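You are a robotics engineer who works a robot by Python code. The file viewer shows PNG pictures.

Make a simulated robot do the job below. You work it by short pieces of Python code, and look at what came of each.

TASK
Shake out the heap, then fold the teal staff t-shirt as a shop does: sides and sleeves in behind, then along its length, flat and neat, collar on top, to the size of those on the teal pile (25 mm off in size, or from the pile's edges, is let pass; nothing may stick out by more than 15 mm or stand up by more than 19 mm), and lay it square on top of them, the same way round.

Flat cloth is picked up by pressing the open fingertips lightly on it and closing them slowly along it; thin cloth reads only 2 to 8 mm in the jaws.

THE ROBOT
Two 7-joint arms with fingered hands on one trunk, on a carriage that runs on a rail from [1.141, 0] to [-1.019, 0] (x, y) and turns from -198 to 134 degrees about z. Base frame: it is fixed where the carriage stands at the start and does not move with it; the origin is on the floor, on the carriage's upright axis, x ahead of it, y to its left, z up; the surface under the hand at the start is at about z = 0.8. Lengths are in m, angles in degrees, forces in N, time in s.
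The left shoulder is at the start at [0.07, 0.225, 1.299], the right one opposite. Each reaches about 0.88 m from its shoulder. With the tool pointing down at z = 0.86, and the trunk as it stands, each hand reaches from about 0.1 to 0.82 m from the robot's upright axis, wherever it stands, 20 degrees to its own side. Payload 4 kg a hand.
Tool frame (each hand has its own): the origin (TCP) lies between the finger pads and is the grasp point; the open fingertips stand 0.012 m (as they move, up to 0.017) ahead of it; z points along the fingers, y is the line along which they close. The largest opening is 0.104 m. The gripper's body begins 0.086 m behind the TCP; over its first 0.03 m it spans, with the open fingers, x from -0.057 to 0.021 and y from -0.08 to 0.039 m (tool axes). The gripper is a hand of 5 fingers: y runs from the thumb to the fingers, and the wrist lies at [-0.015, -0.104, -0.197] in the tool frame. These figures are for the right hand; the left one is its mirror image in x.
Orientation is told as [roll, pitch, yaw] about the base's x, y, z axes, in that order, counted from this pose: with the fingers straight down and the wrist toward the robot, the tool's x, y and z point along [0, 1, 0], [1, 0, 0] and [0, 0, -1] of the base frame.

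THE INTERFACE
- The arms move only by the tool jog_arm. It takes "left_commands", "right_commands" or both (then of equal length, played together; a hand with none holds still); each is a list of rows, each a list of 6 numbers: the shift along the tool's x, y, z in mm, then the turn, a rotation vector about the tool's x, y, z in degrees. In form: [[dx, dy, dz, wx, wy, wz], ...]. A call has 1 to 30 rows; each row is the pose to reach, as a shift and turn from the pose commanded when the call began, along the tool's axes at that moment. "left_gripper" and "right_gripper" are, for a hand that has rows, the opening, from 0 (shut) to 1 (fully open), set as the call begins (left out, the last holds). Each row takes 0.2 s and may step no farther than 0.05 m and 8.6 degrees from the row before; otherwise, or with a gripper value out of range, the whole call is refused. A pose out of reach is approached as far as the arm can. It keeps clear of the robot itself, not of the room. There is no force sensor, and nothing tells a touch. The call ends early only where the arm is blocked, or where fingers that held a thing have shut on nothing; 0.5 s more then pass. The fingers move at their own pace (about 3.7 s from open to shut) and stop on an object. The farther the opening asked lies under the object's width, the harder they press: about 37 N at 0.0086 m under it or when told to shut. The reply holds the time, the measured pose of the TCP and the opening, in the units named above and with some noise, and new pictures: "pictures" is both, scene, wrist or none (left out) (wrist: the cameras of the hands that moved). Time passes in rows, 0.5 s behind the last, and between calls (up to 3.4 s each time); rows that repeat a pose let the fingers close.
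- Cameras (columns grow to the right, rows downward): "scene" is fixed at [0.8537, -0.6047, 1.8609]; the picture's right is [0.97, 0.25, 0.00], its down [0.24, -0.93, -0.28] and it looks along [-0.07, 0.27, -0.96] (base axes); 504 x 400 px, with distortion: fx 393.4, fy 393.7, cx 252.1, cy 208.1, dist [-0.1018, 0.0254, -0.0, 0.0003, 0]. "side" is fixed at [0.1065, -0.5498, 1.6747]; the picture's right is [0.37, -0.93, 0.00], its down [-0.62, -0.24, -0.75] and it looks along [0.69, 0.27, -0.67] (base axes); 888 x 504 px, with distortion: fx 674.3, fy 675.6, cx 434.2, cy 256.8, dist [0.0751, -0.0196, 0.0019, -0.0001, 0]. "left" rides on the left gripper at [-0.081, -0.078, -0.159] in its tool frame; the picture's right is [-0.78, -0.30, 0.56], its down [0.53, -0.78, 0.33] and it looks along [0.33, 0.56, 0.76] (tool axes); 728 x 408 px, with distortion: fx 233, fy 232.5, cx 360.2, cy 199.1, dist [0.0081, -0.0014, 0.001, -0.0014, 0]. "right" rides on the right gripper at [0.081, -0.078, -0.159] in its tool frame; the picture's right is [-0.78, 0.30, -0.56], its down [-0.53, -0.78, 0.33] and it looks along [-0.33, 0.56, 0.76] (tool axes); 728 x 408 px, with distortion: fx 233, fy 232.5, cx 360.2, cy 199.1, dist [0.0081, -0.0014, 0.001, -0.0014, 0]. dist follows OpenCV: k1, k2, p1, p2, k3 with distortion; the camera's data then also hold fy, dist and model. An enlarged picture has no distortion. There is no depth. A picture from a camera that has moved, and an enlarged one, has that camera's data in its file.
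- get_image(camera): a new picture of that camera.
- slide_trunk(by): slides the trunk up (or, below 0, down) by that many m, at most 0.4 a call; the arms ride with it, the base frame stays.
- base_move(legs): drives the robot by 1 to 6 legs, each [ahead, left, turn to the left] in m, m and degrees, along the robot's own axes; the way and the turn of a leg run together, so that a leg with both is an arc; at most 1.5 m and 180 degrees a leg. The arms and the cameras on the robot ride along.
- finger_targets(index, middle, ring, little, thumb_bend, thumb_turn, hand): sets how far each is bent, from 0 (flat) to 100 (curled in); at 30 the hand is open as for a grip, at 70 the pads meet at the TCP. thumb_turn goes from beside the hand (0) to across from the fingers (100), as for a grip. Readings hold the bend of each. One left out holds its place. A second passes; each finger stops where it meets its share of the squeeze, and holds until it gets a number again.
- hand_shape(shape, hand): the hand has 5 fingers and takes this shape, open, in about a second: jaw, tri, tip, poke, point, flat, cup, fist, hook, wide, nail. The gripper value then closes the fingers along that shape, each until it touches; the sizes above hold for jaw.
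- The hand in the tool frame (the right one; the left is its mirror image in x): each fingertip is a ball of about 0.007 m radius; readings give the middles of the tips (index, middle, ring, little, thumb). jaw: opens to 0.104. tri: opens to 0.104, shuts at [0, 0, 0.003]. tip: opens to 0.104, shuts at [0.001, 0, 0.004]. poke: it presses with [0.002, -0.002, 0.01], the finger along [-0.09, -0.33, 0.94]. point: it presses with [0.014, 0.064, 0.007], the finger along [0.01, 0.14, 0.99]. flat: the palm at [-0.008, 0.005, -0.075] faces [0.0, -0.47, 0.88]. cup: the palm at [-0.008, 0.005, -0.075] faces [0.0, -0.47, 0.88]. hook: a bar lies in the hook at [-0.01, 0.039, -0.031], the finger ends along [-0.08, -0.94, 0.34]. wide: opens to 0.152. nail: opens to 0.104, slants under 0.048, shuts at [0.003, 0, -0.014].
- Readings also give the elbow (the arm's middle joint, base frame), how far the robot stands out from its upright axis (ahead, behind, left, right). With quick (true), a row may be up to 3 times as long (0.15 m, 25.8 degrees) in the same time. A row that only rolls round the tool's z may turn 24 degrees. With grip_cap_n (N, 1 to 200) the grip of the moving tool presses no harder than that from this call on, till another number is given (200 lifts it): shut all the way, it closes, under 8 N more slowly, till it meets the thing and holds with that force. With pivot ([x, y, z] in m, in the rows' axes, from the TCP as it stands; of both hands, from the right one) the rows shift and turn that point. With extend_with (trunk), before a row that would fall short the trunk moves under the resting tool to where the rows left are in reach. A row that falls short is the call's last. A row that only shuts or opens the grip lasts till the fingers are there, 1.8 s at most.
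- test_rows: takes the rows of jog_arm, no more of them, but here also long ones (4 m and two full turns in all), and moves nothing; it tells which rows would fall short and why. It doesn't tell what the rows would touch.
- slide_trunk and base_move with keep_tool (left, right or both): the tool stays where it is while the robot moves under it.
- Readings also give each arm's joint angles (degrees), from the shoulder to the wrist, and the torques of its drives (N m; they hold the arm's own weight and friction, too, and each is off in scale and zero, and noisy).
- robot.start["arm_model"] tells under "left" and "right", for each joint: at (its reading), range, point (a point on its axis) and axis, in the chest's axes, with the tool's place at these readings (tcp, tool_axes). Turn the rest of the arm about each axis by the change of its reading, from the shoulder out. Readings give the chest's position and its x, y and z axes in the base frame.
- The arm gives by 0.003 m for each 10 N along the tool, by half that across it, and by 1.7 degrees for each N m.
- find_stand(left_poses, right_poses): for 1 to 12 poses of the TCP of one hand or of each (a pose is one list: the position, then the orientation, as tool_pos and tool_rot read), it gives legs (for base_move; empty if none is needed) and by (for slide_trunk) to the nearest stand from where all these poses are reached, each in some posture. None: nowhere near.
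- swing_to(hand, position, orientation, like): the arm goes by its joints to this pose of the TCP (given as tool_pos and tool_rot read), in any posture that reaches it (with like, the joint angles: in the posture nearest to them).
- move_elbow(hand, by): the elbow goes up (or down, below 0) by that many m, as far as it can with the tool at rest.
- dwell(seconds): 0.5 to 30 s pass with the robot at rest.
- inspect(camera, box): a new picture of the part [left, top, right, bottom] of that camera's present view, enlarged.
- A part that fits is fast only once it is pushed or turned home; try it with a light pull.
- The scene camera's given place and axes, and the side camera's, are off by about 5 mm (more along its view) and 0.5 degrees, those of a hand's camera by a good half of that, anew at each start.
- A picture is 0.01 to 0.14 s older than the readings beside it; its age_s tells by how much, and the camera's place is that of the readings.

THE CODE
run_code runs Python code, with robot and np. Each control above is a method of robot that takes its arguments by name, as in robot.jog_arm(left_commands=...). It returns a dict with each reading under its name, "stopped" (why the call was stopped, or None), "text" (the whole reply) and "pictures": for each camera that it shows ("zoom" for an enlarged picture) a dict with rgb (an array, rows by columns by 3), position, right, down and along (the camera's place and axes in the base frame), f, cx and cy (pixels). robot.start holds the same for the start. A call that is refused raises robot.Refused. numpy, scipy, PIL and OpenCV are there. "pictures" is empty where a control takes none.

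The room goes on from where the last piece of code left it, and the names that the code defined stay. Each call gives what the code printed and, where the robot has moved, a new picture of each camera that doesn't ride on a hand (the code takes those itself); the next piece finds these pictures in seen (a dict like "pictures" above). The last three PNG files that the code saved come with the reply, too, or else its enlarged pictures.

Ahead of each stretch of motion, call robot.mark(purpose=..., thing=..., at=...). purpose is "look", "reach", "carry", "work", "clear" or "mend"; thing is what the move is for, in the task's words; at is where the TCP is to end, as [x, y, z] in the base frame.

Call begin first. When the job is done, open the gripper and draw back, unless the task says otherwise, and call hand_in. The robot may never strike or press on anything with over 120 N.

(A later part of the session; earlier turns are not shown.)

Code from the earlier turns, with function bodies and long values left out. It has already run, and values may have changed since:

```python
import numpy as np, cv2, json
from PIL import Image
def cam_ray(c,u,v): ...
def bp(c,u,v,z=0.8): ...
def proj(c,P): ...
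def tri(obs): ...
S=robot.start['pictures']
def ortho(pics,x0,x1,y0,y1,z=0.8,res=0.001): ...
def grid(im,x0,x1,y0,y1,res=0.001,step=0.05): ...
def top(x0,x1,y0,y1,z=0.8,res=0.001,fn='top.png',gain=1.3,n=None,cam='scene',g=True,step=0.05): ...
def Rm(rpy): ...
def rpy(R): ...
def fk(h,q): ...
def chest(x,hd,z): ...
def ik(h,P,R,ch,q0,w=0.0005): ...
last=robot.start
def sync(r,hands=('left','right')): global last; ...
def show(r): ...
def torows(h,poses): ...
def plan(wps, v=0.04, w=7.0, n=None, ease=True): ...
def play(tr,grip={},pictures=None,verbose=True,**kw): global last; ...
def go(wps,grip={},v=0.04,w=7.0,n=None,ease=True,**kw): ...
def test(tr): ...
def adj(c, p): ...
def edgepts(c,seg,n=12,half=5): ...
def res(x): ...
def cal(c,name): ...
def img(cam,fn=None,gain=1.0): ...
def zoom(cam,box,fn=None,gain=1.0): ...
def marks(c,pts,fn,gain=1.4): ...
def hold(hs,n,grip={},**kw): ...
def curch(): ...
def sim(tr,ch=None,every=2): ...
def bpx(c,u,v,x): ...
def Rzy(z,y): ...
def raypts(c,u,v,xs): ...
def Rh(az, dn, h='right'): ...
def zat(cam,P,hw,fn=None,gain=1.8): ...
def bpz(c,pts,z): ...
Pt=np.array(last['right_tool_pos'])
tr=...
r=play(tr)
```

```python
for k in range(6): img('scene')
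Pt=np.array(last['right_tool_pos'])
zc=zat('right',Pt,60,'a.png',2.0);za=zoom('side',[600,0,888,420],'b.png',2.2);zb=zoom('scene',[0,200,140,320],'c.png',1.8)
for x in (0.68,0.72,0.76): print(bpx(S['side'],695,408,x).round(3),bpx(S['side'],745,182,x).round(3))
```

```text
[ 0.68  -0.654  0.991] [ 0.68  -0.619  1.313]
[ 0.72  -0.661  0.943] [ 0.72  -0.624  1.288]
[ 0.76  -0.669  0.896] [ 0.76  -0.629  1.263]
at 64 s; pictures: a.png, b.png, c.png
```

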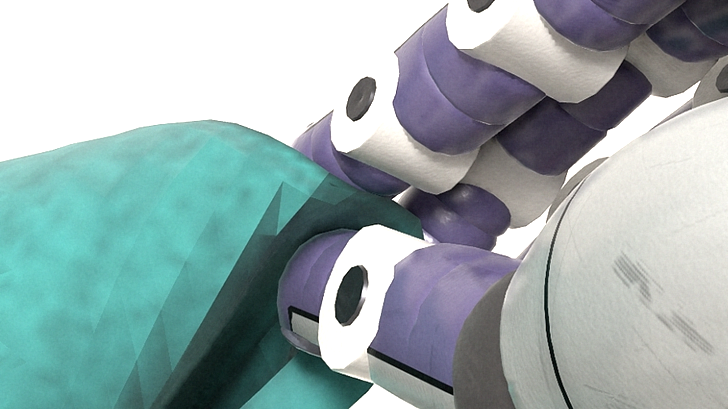

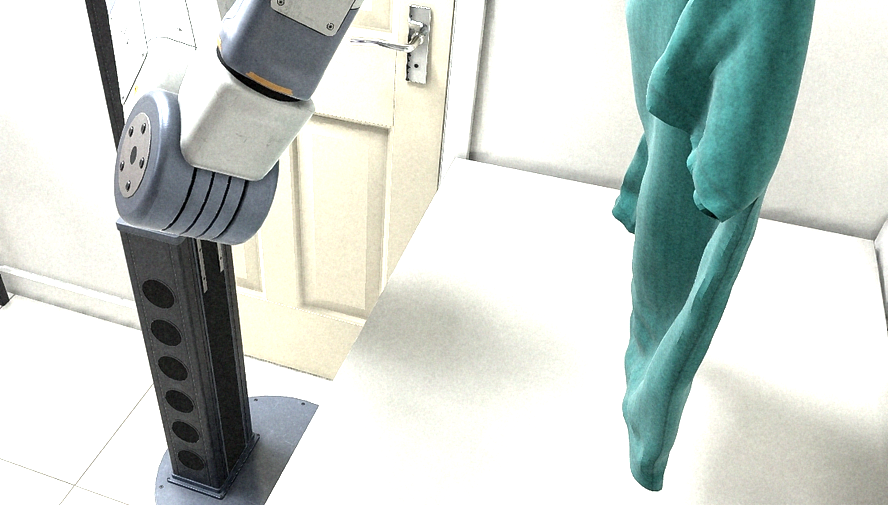

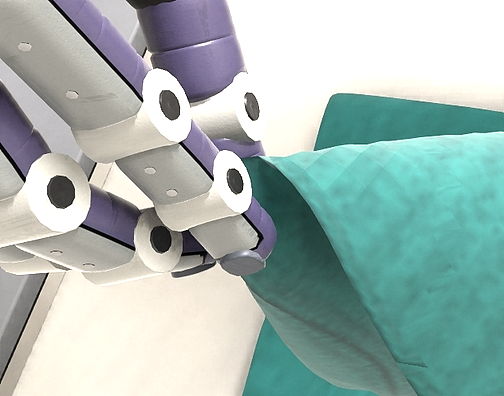

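```python
Rr=Rzy([0.1,-0.65,-0.75],[-1,0,0])
tr=plan({'right':[([0.86,-0.61,1.60],Rzy([0.25,-0.68,-0.68],[-0.7,-0.6,0.3])),([0.99,-0.60,1.61],Rr)],
         'left':[([1.10,-0.66,1.42],Rm([0,-58,-150])),([1.10,-0.68,1.28],Rm([0,-58,-135]))]},v=0.03,w=6.5)
print([round(float(np.linalg.norm(a[0]-b[0])),3) for a,b in zip(tr['left'],tr['right'])])
sim(tr,every=3);r=test(tr)
```

```text
[0.379, 0.369, 0.357, 0.346, 0.336, 0.327, 0.319, 0.313, 0.308, 0.305, 0.304, 0.305, 0.31, 0.317, 0.327, 0.339, 0.351, 0.357]
right 0 [ 0.71 -0.6   1.57] err 0.000 0.0 elb [ 0.54 -0.26  1.35] q [ 60.  52.  -5. 102.  73. -68.  14.]
right 3 [ 0.75 -0.61  1.58] err 0.000 0.0 elb [ 0.57 -0.3   1.36] q [ 66.  45. -12. 110.  50. -78.  42.]
right 6 [ 0.8  -0.61  1.59] err 0.000 0.0 elb [ 0.62 -0.35  1.38] q [ 75.  35. -21. 113.  31. -96.  64.]
right 9 [ 0.85 -0.61  1.6 ] err 0.000 0.0 elb [ 0.68 -0.38  1.43] q [  85.   26.  -34.  108.   20. -113.   83.]
right 12 [ 0.91 -0.61  1.6 ] err 0.000 0.0 elb [ 0.67 -0.35  1.58] q [ 116.   27.  -74.   97.   50. -113.  126.]
right 15 [ 0.97 -0.6   1.61] err 0.000 0.0 elb [ 0.76 -0.33  1.66] q [ 131.   13.  -92.   80.   72. -113.  147.]
right 17 [ 0.99 -0.6   1.61] err 0.000 0.0 elb [ 0.8  -0.32  1.67] q [ 134.    6.  -97.   71.   81. -113.  152.]
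left 0 [ 1.09 -0.61  1.56] err 0.000 0.0 elb [ 1.44 -0.35  1.37] q [ 73.  34. -36.  89. 114. -46. -32.]
left 3 [ 1.1  -0.63  1.52] err 0.000 0.0 elb [ 1.45 -0.34  1.35] q [ 68.  35. -37.  89. 113. -42. -35.]
left 6 [ 1.1  -0.65  1.48] err 0.000 0.0 elb [ 1.45 -0.33  1.32] q [ 63.  35. -37.  90. 111. -38. -38.]
left 9 [ 1.1  -0.66  1.43] err 0.000 0.0 elb [ 1.45 -0.32  1.3 ] q [ 57.  35. -37.  91. 110. -34. -43.]
left 12 [ 1.1  -0.67  1.37] err 0.000 0.0 elb [ 1.45 -0.3   1.27] q [ 50.  36. -39.  93. 105. -25. -43.]
left 15 [ 1.1  -0.68  1.31] err 0.000 0.0 elb [ 1.45 -0.28  1.24] q [ 44.  35. -41.  93.  99. -16. -43.]
left 17 [ 1.1  -0.68  1.28] err 0.000 0.0 elb [ 1.44 -0.27  1.23] q [ 42.  34. -42.  93.  97. -12. -44.]
every row is in reach
left fingertips at the last pose, as now bent (base frame): [[1.086, -0.684, 1.292], [1.114, -0.68, 1.273], [1.12, -0.699, 1.282], [1.138, -0.703, 1.289], [1.099, -0.681, 1.289]]
right fingertips at the last pose, as now bent (base frame): [[0.987, -0.607, 1.611], [0.99, -0.594, 1.601], [0.991, -0.579, 1.593], [0.987, -0.559, 1.593], [1.0, -0.601, 1.609]]
at 64 s; pictures: scene, side
```

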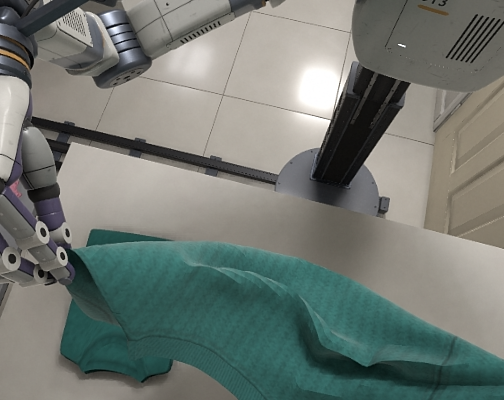

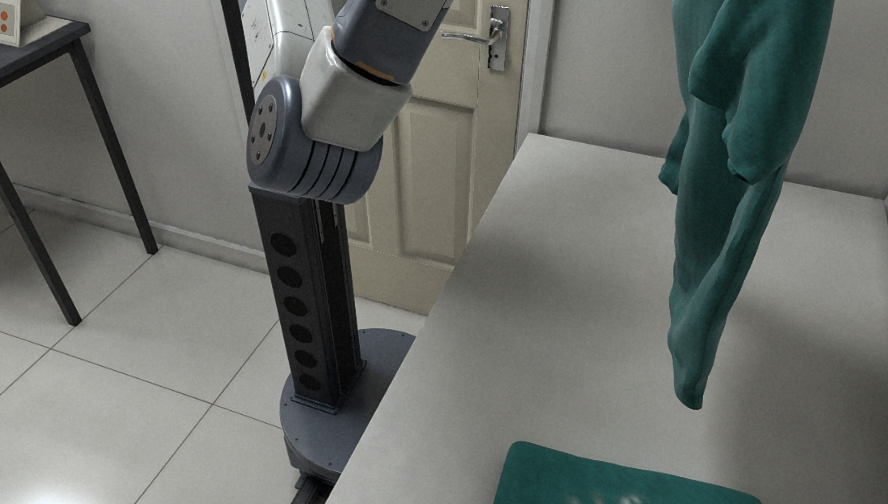

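```python
tr=plan({'right':[([0.81,-0.55,1.61],Rm([8,-52,-55])),([0.90,-0.49,1.62],Rm([0,-58,-35]))],
         'left':[([1.07,-0.54,1.42],Rm([0,-50,-150])),([1.03,-0.46,1.29],Rm([0,-40,-145]))]},v=0.03,w=6.5)
print([round(float(np.linalg.norm(a[0]-b[0])),3) for a,b in zip(tr['left'],tr['right'])])
sim(tr,every=4);r=test(tr)
```

```text
[0.376, 0.361, 0.347, 0.336, 0.328, 0.323, 0.322, 0.323, 0.327, 0.334, 0.343, 0.351, 0.356]
right 0 [ 0.71 -0.6   1.57] err 0.000 0.0 elb [ 0.54 -0.26  1.35] q [ 60.  52.  -5. 101.  77. -68.   8.]
right 4 [ 0.78 -0.56  1.6 ] err 0.000 0.0 elb [ 0.56 -0.29  1.36] q [ 64.  48.  -6. 106.  81. -67.   8.]
right 8 [ 0.85 -0.53  1.62] err 0.000 0.0 elb [ 0.58 -0.3   1.35] q [ 64.  43.  -6. 113.  84. -65.   8.]
right 12 [ 0.9  -0.49  1.62] err 0.000 0.0 elb [ 0.6  -0.32  1.34] q [ 64.  39.  -7. 118.  85. -63.   7.]
left 0 [ 1.09 -0.61  1.56] err 0.000 0.0 elb [ 1.45 -0.34  1.37] q [ 73.  36. -37.  91. 113. -44. -30.]
left 4 [ 1.08 -0.56  1.46] err 0.000 0.0 elb [ 1.49 -0.3   1.34] q [ 62.  45. -43. 111.  95. -33. -13.]
left 8 [ 1.06 -0.51  1.36] err 0.000 0.0 elb [ 1.49 -0.26  1.28] q [ 46.  44. -40. 126.  63. -37.   8.]
left 12 [ 1.03 -0.46  1.29] err 0.000 0.0 elb [ 1.46 -0.24  1.22] q [ 34.  39. -42. 134.  42. -45.  17.]
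every row is in reach
left fingertips at the last pose, as now bent (base frame): [[1.013, -0.462, 1.297], [1.046, -0.461, 1.286], [1.046, -0.482, 1.291], [1.061, -0.491, 1.301], [1.027, -0.462, 1.298]]
right fingertips at the last pose, as now bent (base frame): [[0.909, -0.487, 1.622], [0.899, -0.5, 1.619], [0.886, -0.511, 1.621], [0.869, -0.518, 1.629], [0.899, -0.488, 1.611]]
at 64 s; pictures: scene, side
```

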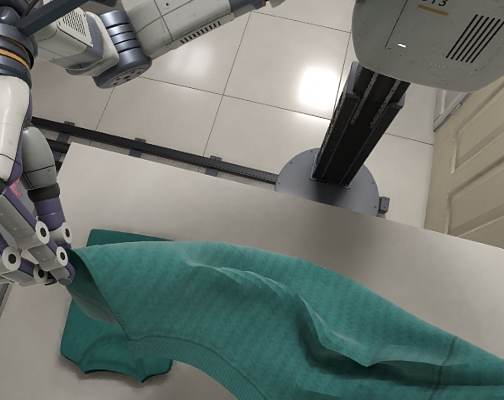

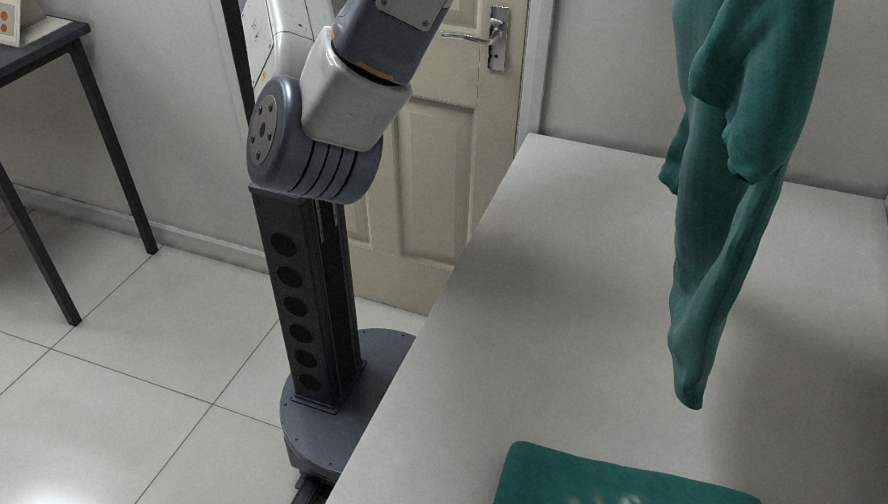

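```python
robot.mark(purpose='work',thing='shake out the teal t-shirt',at=[0.88,-0.50,1.62])
r=robot.base_move(legs=[[0,-0.09,0]]);sync(r);show(r)
tr=plan({'right':[([0.76,-0.56,1.61],Rm([8,-52,-55])),([0.88,-0.50,1.62],Rm([0,-58,-30]))],
         'left':[([1.01,-0.55,1.42],Rm([0,-50,-150])),([1.00,-0.48,1.29],Rm([0,-40,-145]))]},v=0.03,w=6.5)
print([round(float(np.linalg.norm(a[0]-b[0])),3) for a,b in zip(tr['left'],tr['right'])])
sim({'left':tr['left']},every=4);r=test(tr)
r=play(tr)
r=hold(['left'],1,{'left':0.7});print(r['right_fingertips'])
c=img('left','a.png',1.4)
```

```text
t 65.3 stopped None base [0.9452, 0.0037, -90.0] chest z 1.4399
  left [0.9983, -0.6101, 1.5712] [0.1, -57.8, -160.0] w 0.0 elb [1.354, -0.351, 1.377] q [74.1, 34.4, -36.5, 88.4, 114.4, -46.0, -30.8]
  right [0.6138, -0.5996, 1.5705] [15.3, -45.1, -75.2] w 0.0 elb [0.452, -0.261, 1.353] q [59.7, 52.7, -4.4, 100.6, 76.5, -67.6, 8.7]
[0.374, 0.357, 0.34, 0.327, 0.319, 0.315, 0.314, 0.318, 0.325, 0.336, 0.346, 0.352]
left 0 [ 1.   -0.61  1.56] err 0.000 0.0 elb [ 1.36 -0.34  1.37] q [ 73.  36. -37.  91. 113. -45. -30.]
left 4 [ 1.01 -0.56  1.45] err 0.000 0.0 elb [ 1.42 -0.28  1.34] q [ 61.  48. -42. 110. 100. -33. -18.]
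left 8 [ 1.01 -0.51  1.35] err 0.000 0.0 elb [ 1.44 -0.23  1.3 ] q [ 45.  53. -41. 125.  74. -30.   0.]
left 11 [ 1.   -0.48  1.29] err 0.000 0.0 elb [ 1.43 -0.21  1.27] q [ 35.  52. -40. 131.  58. -34.   9.]
every row is in reach
left fingertips at the last pose, as now bent (base frame): [[0.983, -0.482, 1.296], [1.016, -0.481, 1.285], [1.017, -0.501, 1.29], [1.032, -0.51, 1.3], [0.997, -0.482, 1.297]]
right fingertips at the last pose, as now bent (base frame): [[0.89, -0.497, 1.621], [0.881, -0.51, 1.619], [0.869, -0.523, 1.62], [0.853, -0.531, 1.628], [0.88, -0.498, 1.611]]
t 68.5 stopped None base [0.9454, 0.0037, -90.0] chest z 1.4405
  left [1.0014, -0.4792, 1.291] [0.0, -40.3, -145.0] w 0.0 elb [1.446, -0.212, 1.297] q [40.8, 56.1, -47.4, 131.2, 55.1, -28.9, 14.7]
  right [0.8822, -0.4995, 1.6198] [0.1, -58.0, -30.2] w 0.0 elb [0.55, -0.35, 1.348] q [67.9, 31.4, -15.8, 115.8, 79.6, -59.8, 8.9]
t 69.7 stopped None base [0.9454, 0.0037, -90.0] chest z 1.4405
  left [1.0016, -0.4793, 1.291] [0.0, -40.3, -145.0] w 0.0718 elb [1.446, -0.212, 1.297] q [40.8, 56.1, -47.4, 131.2, 55.1, -28.8, 14.6]
  right [0.882, -0.4997, 1.6198] [0.2, -58.0, -30.3] w 0.0 elb [0.55, -0.35, 1.348] q [67.9, 31.4, -15.8, 115.8, 79.7, -59.8, 8.9]
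[[0.0058, 0.0038, 0.0049], [-0.0098, 0.0008, 0.0054], [-0.0276, 0.001, 0.0009], [-0.0421, 0.002, -0.0119], [0.0005, -0.0088, 0.0044]]
at 70 s; pictures: scene, side, a.png
```

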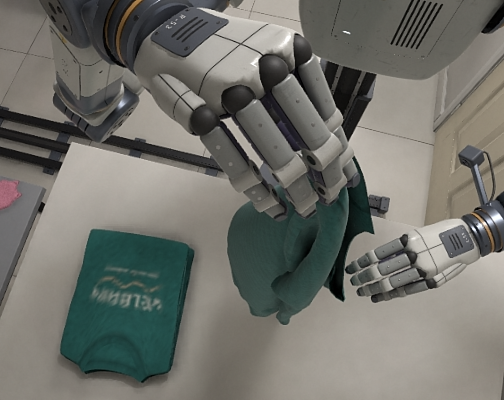

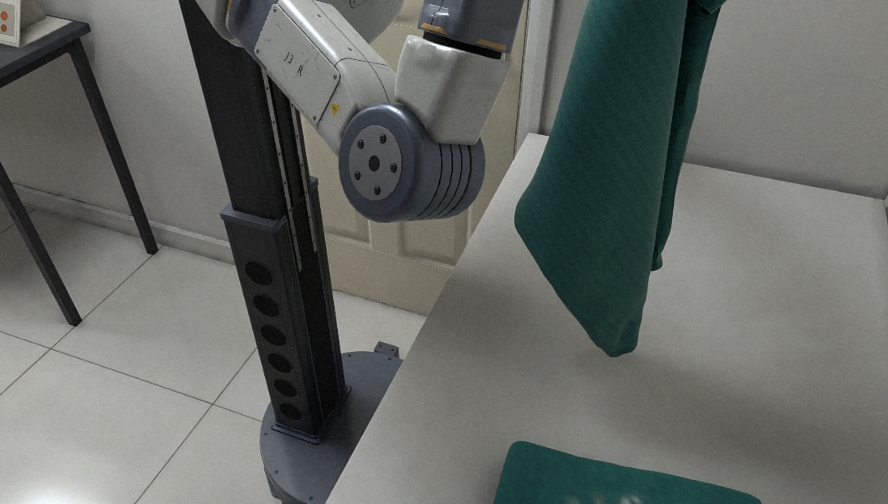

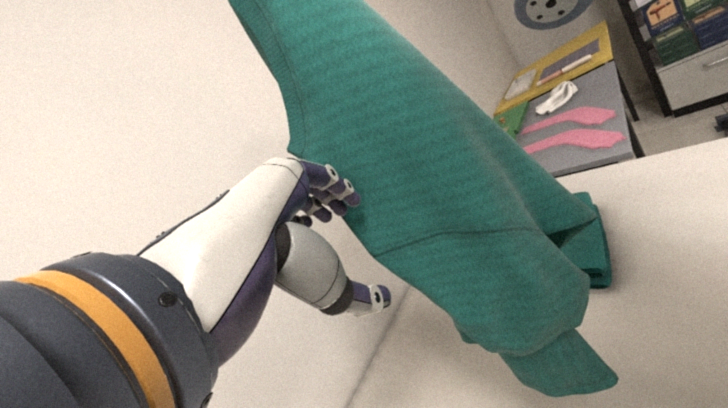

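```python
for k in range(6): img('scene')
za=zoom('side',[500,0,740,370],'a.png',2.2);zb=zoom('scene',[215,190,385,335],'b.png',2.2);zc=zoom('left',[380,170,660,408],'c.png',1.8)
```

```text
at 74 s; pictures: a.png, b.png, c.png
```

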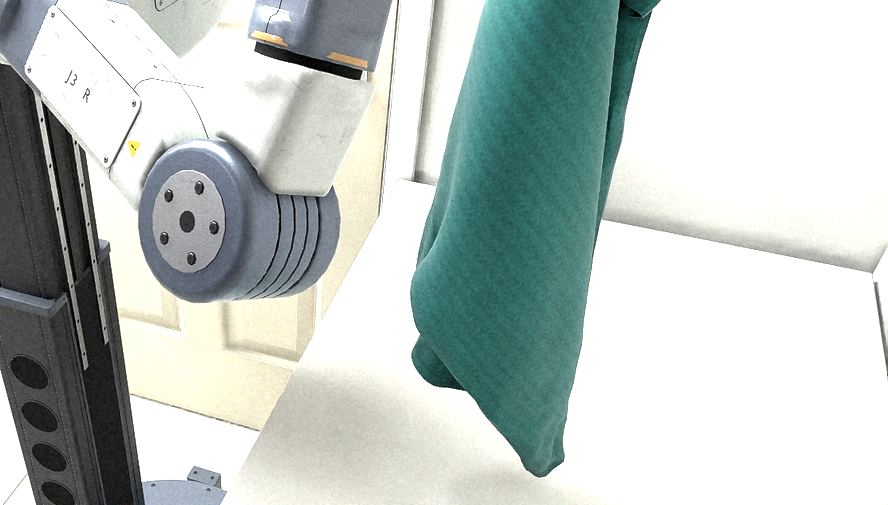

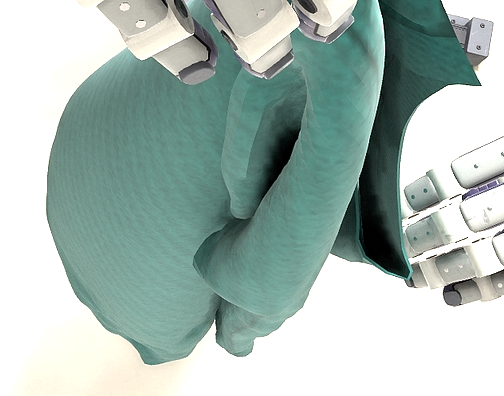

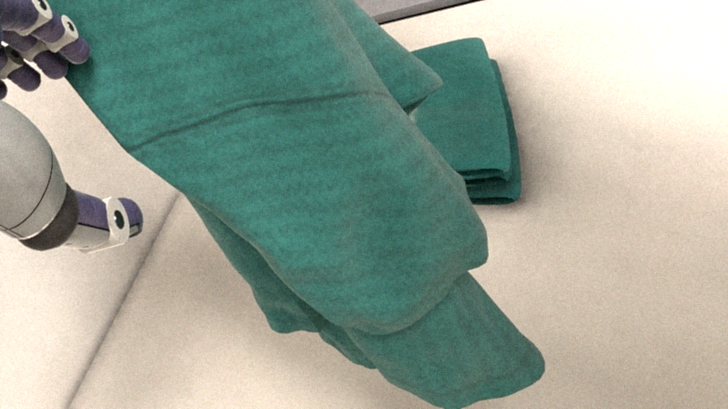

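```python
Gp=np.array(last['right_tool_pos'])
A_={'a1':(za,545,475),'a2':(za,430,383),'a3':(za,412,290)}
B_={'b1':(zb,155,362),'b2':(zb,235,355),'b3':(zb,48,180),'b5':(zb,90,85)}
C_={'c1':(zc,442,82),'c2':(zc,543,365),'c3':(zc,275,330),'c4':(zc,370,365)}
for D1,D2 in ((A_,B_),(A_,C_),(B_,C_)):
    for k1 in D1:
        for k2 in D2:
            P,e=tri([D1[k1],D2[k2]])
            if e[0]<0.012 and 0.8<P[2]<1.4: print(k1,k2,P.round(3),round(e[0],4),'dist',round(np.linalg.norm(P-Gp),3))
c=img('left','a.png',1.5);c=img('right','b.png',1.5)
```

```text
a1 b1 [ 0.888 -0.586  0.84 ] 0.0061 dist 0.784
a3 b5 [ 0.787 -0.42   1.141] 0.0038 dist 0.495
a1 c4 [ 0.892 -0.573  0.831] 0.0079 dist 0.793
a2 c1 [ 0.741 -0.441  1.073] 0.0117 dist 0.568
a2 c2 [ 0.891 -0.422  0.931] 0.0087 dist 0.693
a3 c1 [ 0.805 -0.411  1.127] 0.0023 dist 0.507
a3 c2 [ 0.934 -0.39   1.027] 0.0017 dist 0.605
b2 c3 [ 0.945 -0.573  0.98 ] 0.0012 dist 0.647
b5 c1 [ 0.784 -0.416  1.109] 0.0006 dist 0.527
at 75 s; pictures: a.png, b.png
```

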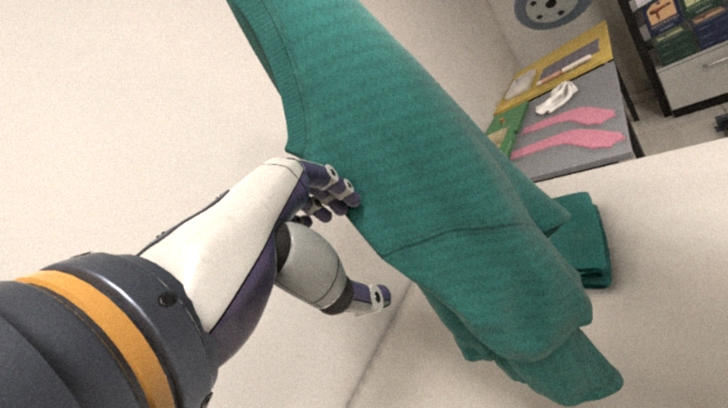

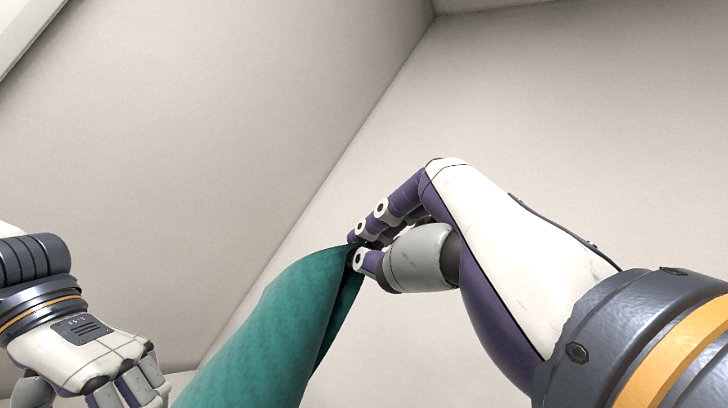

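```python
tr=plan({'left':[([1.07,-0.53,1.20],Rm([-20,-35,-150])),([1.08,-0.61,1.02],Rh(178,25,'left'))]},v=0.035,w=7)
sim(tr,every=3);r=test(tr)
robot.mark(purpose='reach',thing='hem corner of the teal t-shirt',at=[0.945,-0.573,1.0])
r=play(tr,{'left':0.85})
```

```text
left 0 [ 1.01 -0.49  1.28] err 0.000 0.0 elb [ 1.45 -0.21  1.31] q [ 43.  58. -51. 127.  68. -25.   4.]
left 3 [ 1.07 -0.53  1.21] err 0.000 0.0 elb [ 1.42 -0.21  1.25] q [ 33.  48. -35.  99. 117. -51. -47.]
left 6 [ 1.08 -0.56  1.14] err 0.000 0.0 elb [ 1.39 -0.21  1.22] q [ 30.  42. -36.  86. 120. -49. -43.]
left 9 [ 1.08 -0.58  1.09] err 0.000 0.0 elb [ 1.37 -0.22  1.21] q [ 29.  38. -38.  77. 122. -43. -34.]
left 12 [ 1.08 -0.6   1.04] err 0.000 0.0 elb [ 1.35 -0.22  1.19] q [ 28.  35. -41.  69. 123. -36. -21.]
left 14 [ 1.08 -0.61  1.02] err 0.000 0.0 elb [ 1.35 -0.22  1.19] q [ 28.  34. -43.  67. 123. -33. -15.]
every row is in reach
left fingertips at the last pose, as now bent (base frame): [[1.073, -0.653, 1.024], [1.08, -0.653, 1.009], [1.09, -0.654, 0.995], [1.108, -0.652, 0.987], [1.08, -0.565, 1.019]]
t 78.0 stopped None base [0.9454, 0.0037, -90.0] chest z 1.4404
  left [1.0811, -0.6097, 1.0203] [-65.3, -0.2, -91.9] w 0.0884 elb [1.364, -0.229, 1.208] q [31.9, 37.0, -52.1, 67.1, 136.1, -28.9, -21.4]
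  right [0.882, -0.4997, 1.6199] [0.2, -58.0, -30.3] w 0.0 elb [0.55, -0.35, 1.348] q [67.9, 31.4, -15.8, 115.8, 79.7, -59.8, 8.9]
at 78 s; pictures: scene, side
```

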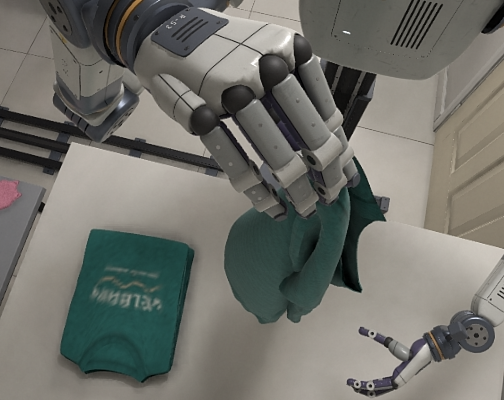

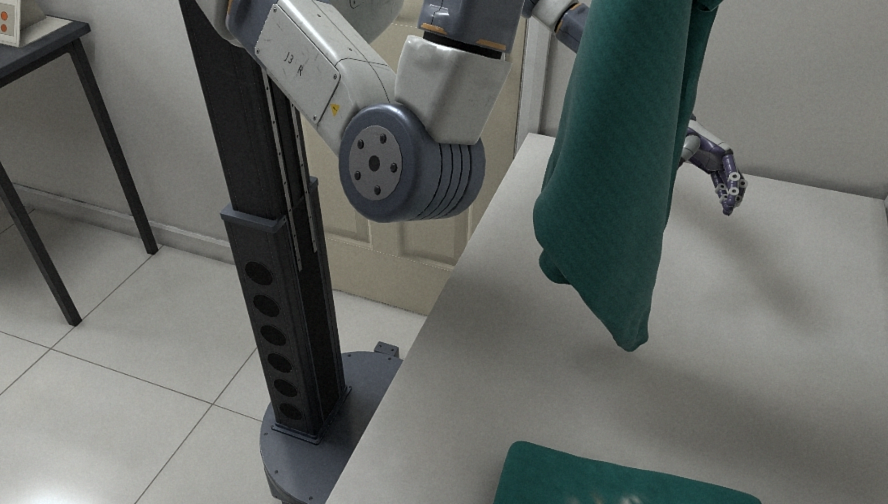

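```python
for k in range(25): img('scene')
T=np.array([0.945,-0.573,1.0])
c=img('left','a.png',1.6);zc=zat('left',T,110,'b.png',2.0);zb=zat('scene',T+[-0.02,0.02,0],55,'c.png',2.2)
```

```text
at 78 s; pictures: a.png, b.png, c.png
```

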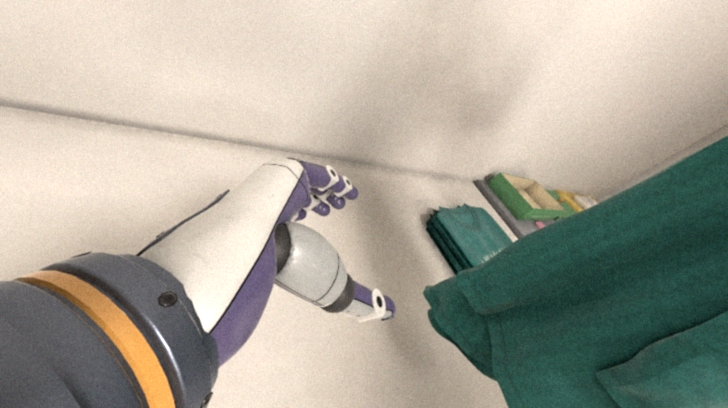

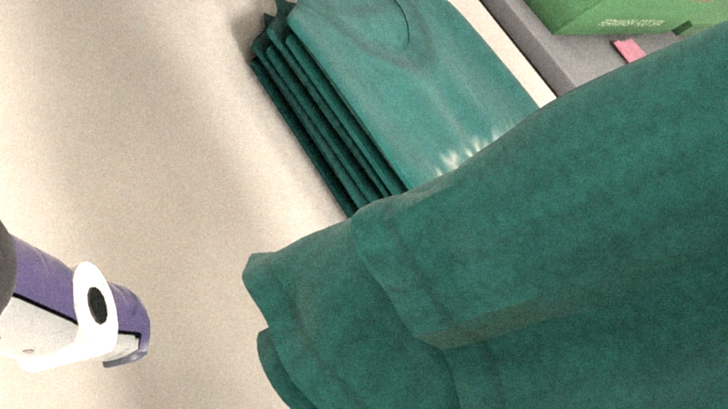

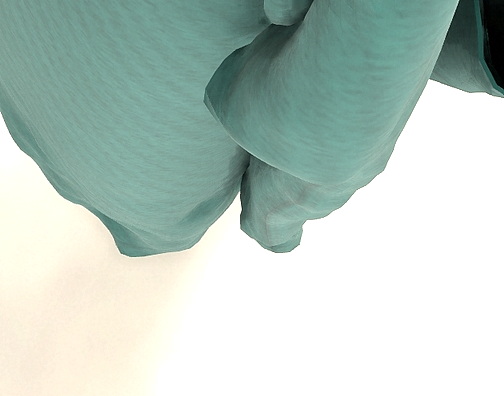

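```python
def enh(c,fn,avg=None):
    im=c['rgb'].astype(np.float32);g=im[...,1];m=(g-im[...,0]>12)
    g=cv2.GaussianBlur(g,(0,0),1.2)
    lo,hi=np.percentile(g[m],[1,99]);o=np.clip((g-lo)/(hi-lo),0,1)*255
    o=cv2.createCLAHE(2.0,(4,4)).apply(o.astype(np.uint8))
    Image.fromarray(o).save(fn)
def zavg(cam,box,n=4):
    cs=[zoom(cam,box) for _ in range(n)];c=cs[-1];c['rgb']=np.mean([k['rgb'] for k in cs],0).astype(np.uint8);return c
zc=zavg('left',[415,245,580,408]);enh(zc,'a.png')
zc2=zavg('left',[480,130,728,408]);enh(zc2,'b.png')
zb=zavg('scene',[255,270,335,335]);enh(zb,'c.png')
```

```text
at 78 s; pictures: a.png, b.png, c.png
```

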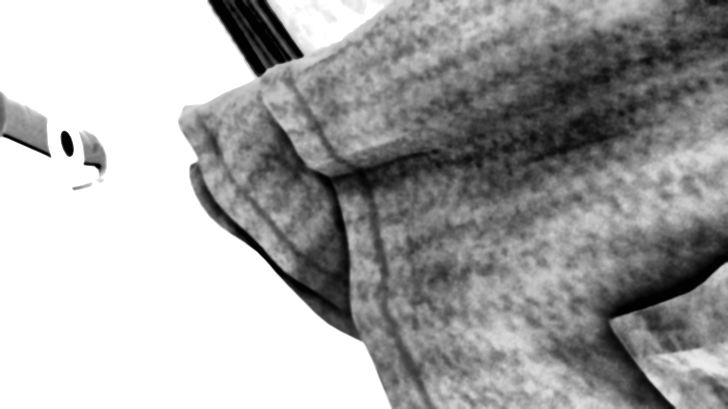

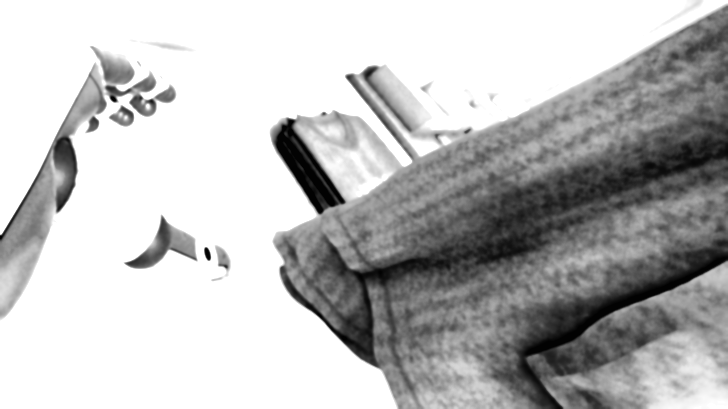

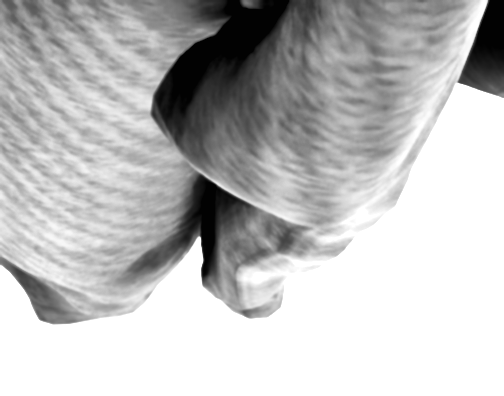

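```python
print(tri([(zc,268,75),(zb,255,315)]),tri([(zc,268,75),(zb,207,285)]),tri([(zc,333,178),(zb,345,250)]))
tr=plan({'right':[([0.88,-0.50,1.62],Rm([0,-58,30]))],'left':[([1.10,-0.56,1.02],Rh(155,20,'left'))]},v=0.03,w=5)
sim(tr,every=6);r=test(tr)
r=play(tr);print(r['right_fingertips'])
```

```text
(array([ 0.9448763 , -0.57269657,  0.99632083]), [np.float64(0.0007778550387255444), np.float64(0.0007778550387257808)]) (array([ 0.92763756, -0.57094008,  0.98548611]), [np.float64(0.003703000812347594), np.float64(0.0037030008123474577)]) (array([ 0.96897433, -0.53575086,  1.01335775]), [np.float64(0.008807930413008066), np.float64(0.008807930413007946)])
right 0 [ 0.88 -0.5   1.62] err 0.000 0.0 elb [ 0.55 -0.35  1.35] q [ 68.  31. -15. 114.  83. -60.   6.]
right 6 [ 0.88 -0.5   1.62] err 0.000 0.0 elb [ 0.62 -0.38  1.35] q [ 70.  18.  -8.  91. 110. -78. -22.]
right 12 [ 0.88 -0.5   1.62] err 0.000 0.0 elb [ 0.68 -0.41  1.4 ] q [  79.    8.   -6.   64.  125. -100.  -35.]
right 13 [ 0.88 -0.5   1.62] err 0.000 0.0 elb [ 0.68 -0.41  1.4 ] q [  80.    7.   -6.   62.  126. -102.  -35.]
left 0 [ 1.08 -0.61  1.02] err 0.000 0.0 elb [ 1.36 -0.23  1.21] q [ 32.  37. -52.  67. 136. -30. -21.]
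left 6 [ 1.09 -0.58  1.02] err 0.000 0.0 elb [ 1.36 -0.24  1.21] q [ 34.  36. -52.  59. 138. -46. -27.]
left 12 [ 1.1  -0.56  1.02] err 0.000 0.0 elb [ 1.35 -0.26  1.22] q [ 38.  33. -53.  49. 139. -62. -32.]
left 13 [ 1.1  -0.56  1.02] err 0.000 0.0 elb [ 1.34 -0.26  1.22] q [ 38.  33. -53.  49. 139. -63. -32.]
every row is in reach
left fingertips at the last pose, as now bent (base frame): [[1.074, -0.603, 1.025], [1.079, -0.606, 1.009], [1.086, -0.61, 0.995], [1.106, -0.619, 0.985], [1.12, -0.511, 1.019]]
right fingertips at the last pose, as now bent (base frame): [[0.884, -0.491, 1.621], [0.891, -0.505, 1.619], [0.896, -0.522, 1.62], [0.895, -0.54, 1.628], [0.88, -0.5, 1.611]]
t 81.3 stopped None base [0.9453, 0.0037, -90.0] chest z 1.44
  left [1.101, -0.5599, 1.0205] [-70.1, 0.1, -115.1] w 0.0884 elb [1.345, -0.261, 1.217] q [38.3, 33.3, -53.4, 48.5, 139.9, -63.5, -32.3]
  right [0.8815, -0.499, 1.6202] [-0.6, -58.2, 30.6] w 0.0 elb [0.661, -0.405, 1.404] q [80.5, 11.2, -14.6, 62.0, 133.2, -98.0, -38.7]
[[0.0058, 0.0038, 0.0049], [-0.0098, 0.0008, 0.0054], [-0.0276, 0.001, 0.0009], [-0.0421, 0.002, -0.0119], [0.0005, -0.0088, 0.0044]]
at 81 s; pictures: scene, side
```

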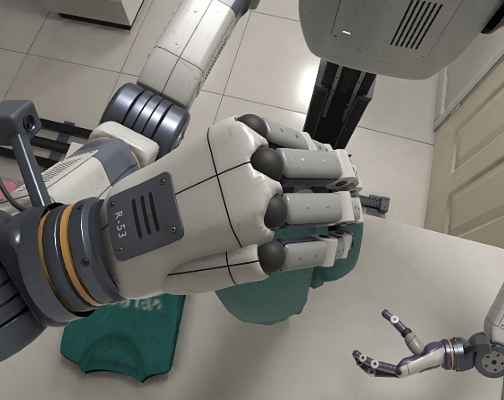

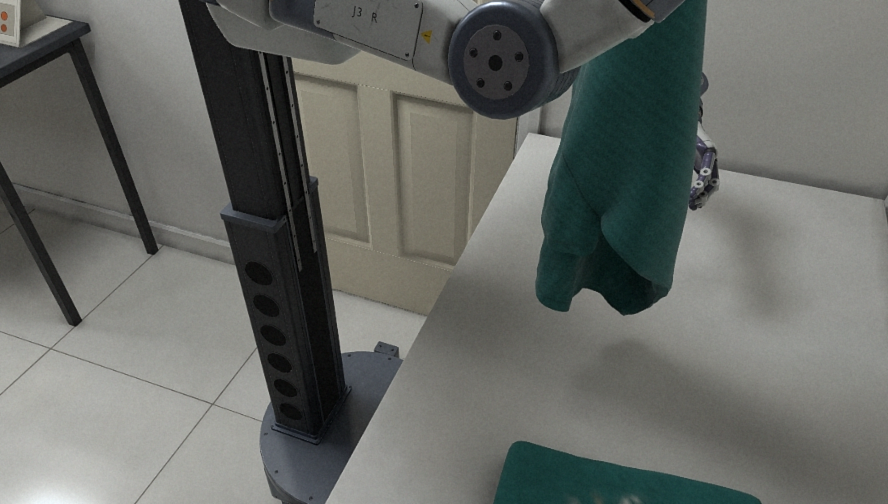

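```python
for k in range(10): img('scene')
T=np.array([0.975,-0.48,1.0])
def zat2(cam,P,hw,n=3):
    c=img(cam);H,W=c['rgb'].shape[:2];u,v=proj(c,P)[0];hh=hw*H/W
    u=np.clip(u,hw,W-hw);v=np.clip(v,hh,H-hh)
    return zavg(cam,[u-hw,v-hh,u+hw,v+hh],n)
c=img('left','a.png',1.6);zc=zat2('left',T,110);enh(zc,'b.png');zb=zat('scene',T+[-0.02,0.0,0],60,'c.png',2.2)
```

```text
at 83 s; pictures: a.png, b.png, c.png
```

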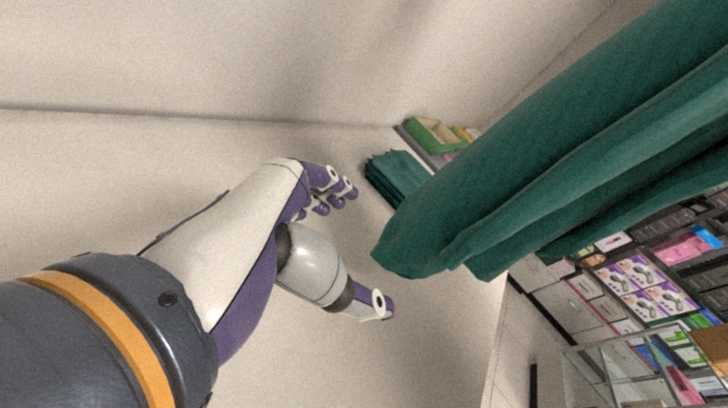

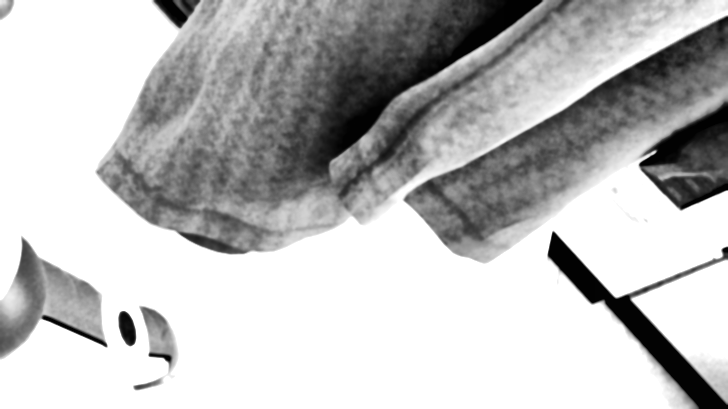

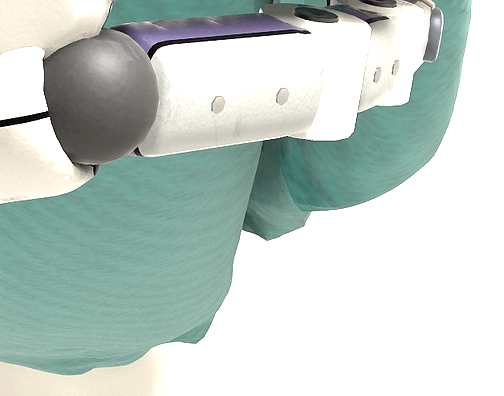

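```python
print(tri([(zc,342,197),(zb,268,238)]))
for k in range(30): img('scene')
zc=zat2('left',T,70);enh(zc,'a.png');zb=zat('scene',T+[-0.0,-0.02,0],35,'b.png',2.2);za=zat('side',T,120,'c.png',2.2)
```

```text
(array([ 0.96925342, -0.49251426,  0.99150635]), [np.float64(0.006239931976715553), np.float64(0.006239931976715674)])
at 83 s; pictures: a.png, b.png, c.png
```

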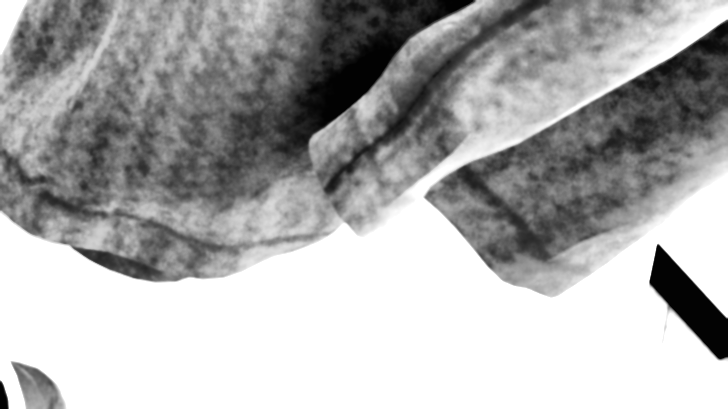

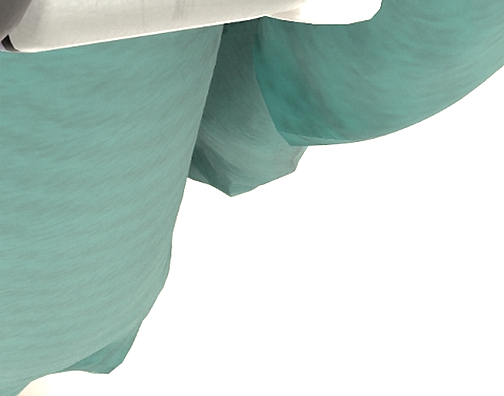

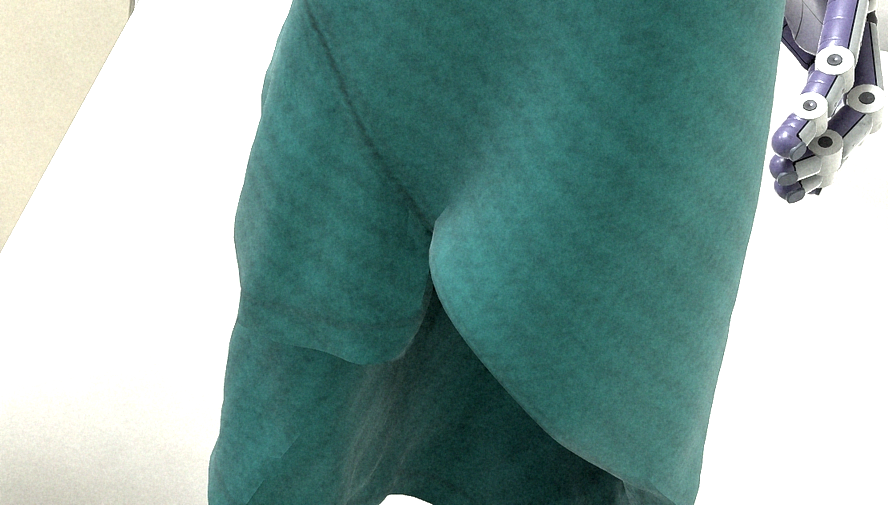

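```python
for a,b in [((311,143),(232,195)),((360,235),(297,170)),((328,192),(262,184)),((311,143),(190,178))]:
    P,e=tri([(zc,*a),(zb,*b)]);print(P.round(4),e[0],np.linalg.norm(P-np.array(last['right_tool_pos'])))
Pc,e=tri([(zc,328,192),(zb,262,184)])
az=150;d=np.array([np.cos(np.radians(az)),np.sin(np.radians(az)),0])
Rl=Rh(az,15,'left');Pg=Pc+d*0.028+[0,0,0.028]
print(Pg,cam_ray(zc,328,192))
tr=plan({'left':[(Pg-d*0.07,Rl),(Pg,Rl)]},v=[0.03,0.02]);sim(tr,every=3);r=test(tr)
marks(zc,[Pg,Pc],'a.png',2.0)
```

```text
[ 0.9681 -0.4991  0.9962] 0.001130570816300203 0.6299501723580737
[ 0.9861 -0.4832  1.0003] 0.005053064568920993 0.6288520510891392
[ 0.9767 -0.4913  0.9958] 0.0033497079415761447 0.6316452934953244
[ 0.9552 -0.4969  0.989 ] 0.0007315922345666687 0.6354610725205792
[ 0.9524773  -0.47725008  1.02382213] [-0.85366921  0.1582957  -0.49617674]
left 0 [ 1.09 -0.55  1.02] err 0.000 0.0 elb [ 1.34 -0.26  1.21] q [ 37.  33. -54.  51. 140. -62. -32.]
left 3 [ 1.02 -0.52  1.02] err 0.000 0.0 elb [ 1.33 -0.25  1.2 ] q [ 34.  31. -55.  60. 140. -57. -29.]
left 6 [ 0.97 -0.49  1.02] err 0.000 0.0 elb [ 1.33 -0.23  1.19] q [ 31.  30. -58.  68. 138. -49. -27.]
left 8 [ 0.95 -0.48  1.02] err 0.000 0.0 elb [ 1.33 -0.23  1.18] q [ 30.  30. -58.  71. 137. -47. -26.]
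every row is in reach
left fingertips at the last pose, as now bent (base frame): [[0.923, -0.518, 1.029], [0.927, -0.52, 1.013], [0.933, -0.524, 0.998], [0.95, -0.535, 0.987], [0.977, -0.43, 1.023]]
at 83 s; pictures: scene, side, a.png
```

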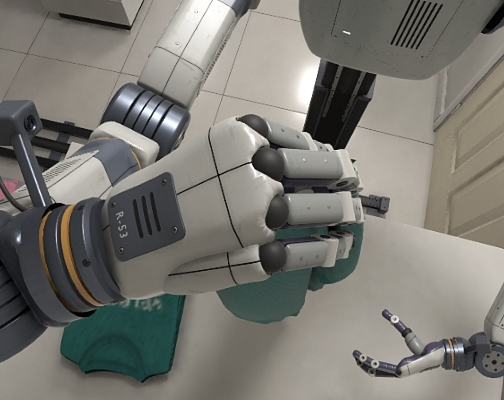

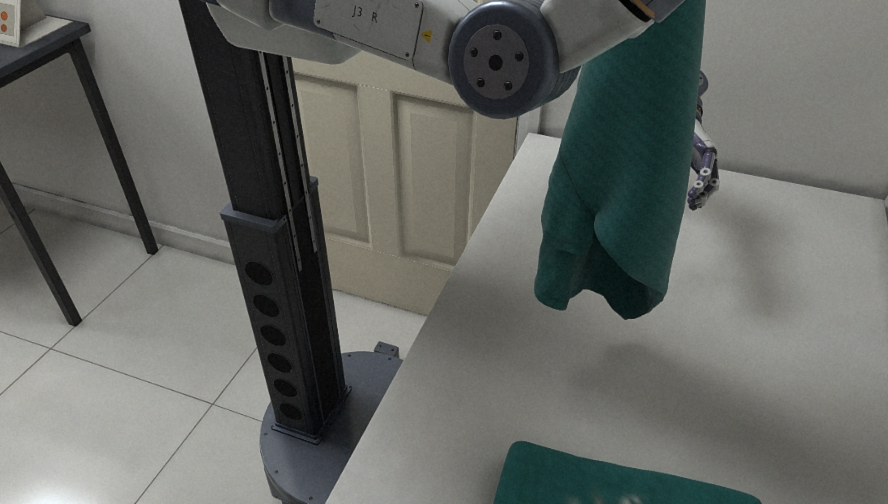

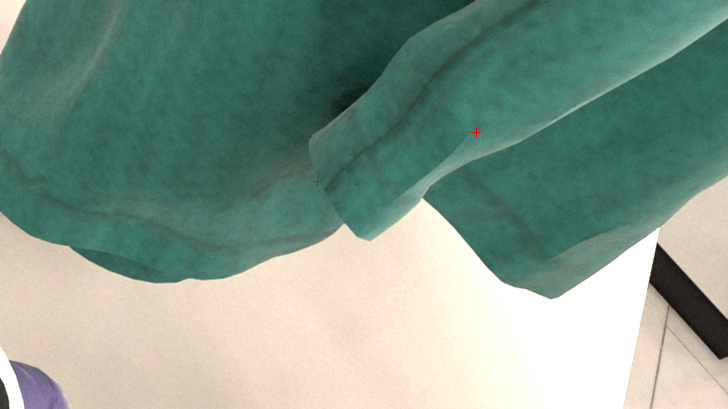

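```python
az=155;d=np.array([np.cos(np.radians(az)),np.sin(np.radians(az)),0])
Rl=Rh(az,15,'left');Pg=Pc+d*0.024+[0,0.001,0.026]
r=go({'left':[(Pg-d*0.07,Rl),(Pg,Rl)]},{'left':0.58},v=[0.025,0.018],verbose=False)
zc=zat('left',Pg,90,'a.png',2.0);zb=zat('scene',Pg,45,'b.png',2.0)
```

```text
at 86 s; pictures: scene, side, a.png, b.png
```

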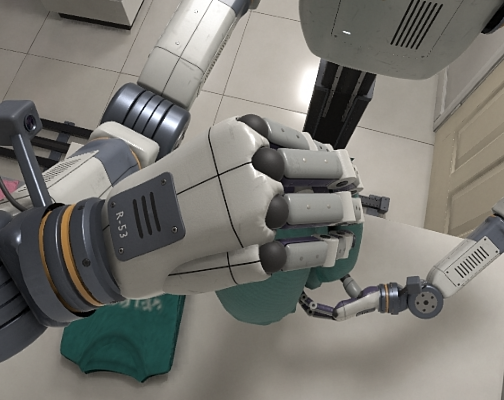

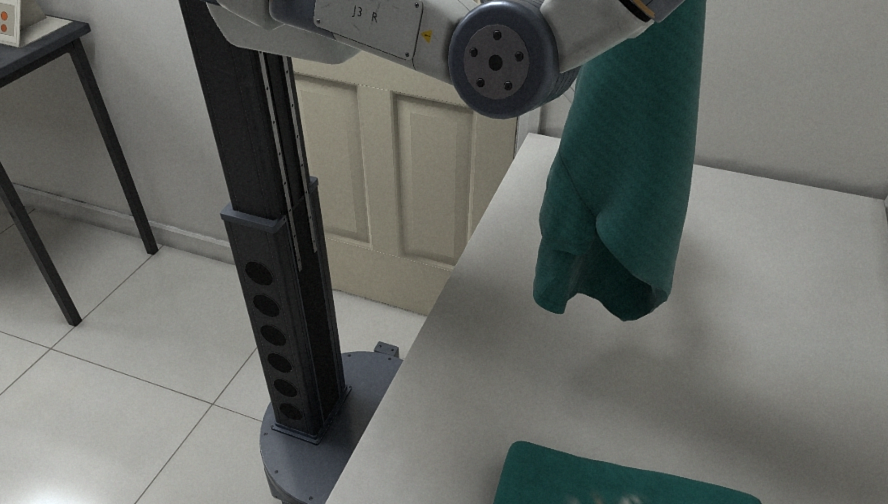

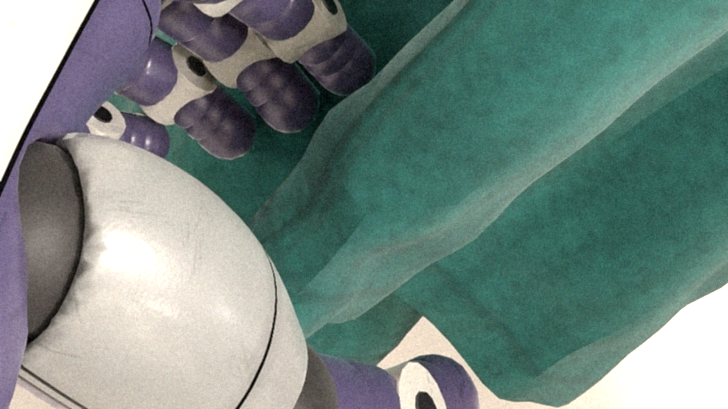

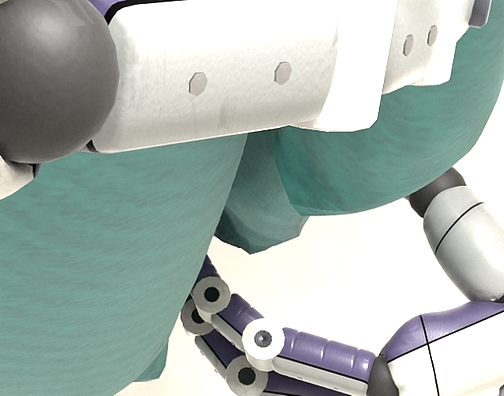

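```python
r=hold(['left'],2,{'left':0.0},grip_cap_n=15);print(r['left_bend'],r['left_fingertips'])
zc=zat2('left',Pg,70);enh(zc,'c.png');Image.fromarray(np.clip(zc['rgb']*2.0,0,255).astype(np.uint8)).save('a.png');zb=zat('scene',Pg,35,'b.png',2.0)
```

```text
t 89.2 stopped None base [0.9454, 0.0037, -90.0] chest z 1.4401
  left [0.9565, -0.4796, 1.0224] [-75.2, -0.1, -115.1] w 0.0 elb [1.337, -0.218, 1.181] q [27.7, 31.7, -57.3, 74.1, 138.2, -41.0, -26.2]
  right [0.882, -0.499, 1.62] [-0.5, -58.2, 30.6] w 0.0 elb [0.662, -0.404, 1.404] q [80.5, 11.2, -14.5, 62.0, 133.1, -98.0, -38.7]
[67.0, 71.0, 72.0, 72.0, 70.0, 100.0] [[-0.0022, 0.0056, 0.0037], [0.0112, 0.0038, 0.005], [0.0263, -0.0001, 0.0009], [0.0428, 0.0014, -0.012], [0.0009, -0.0076, 0.0036]]
at 90 s; pictures: scene, side, c.png, a.png, b.png
```

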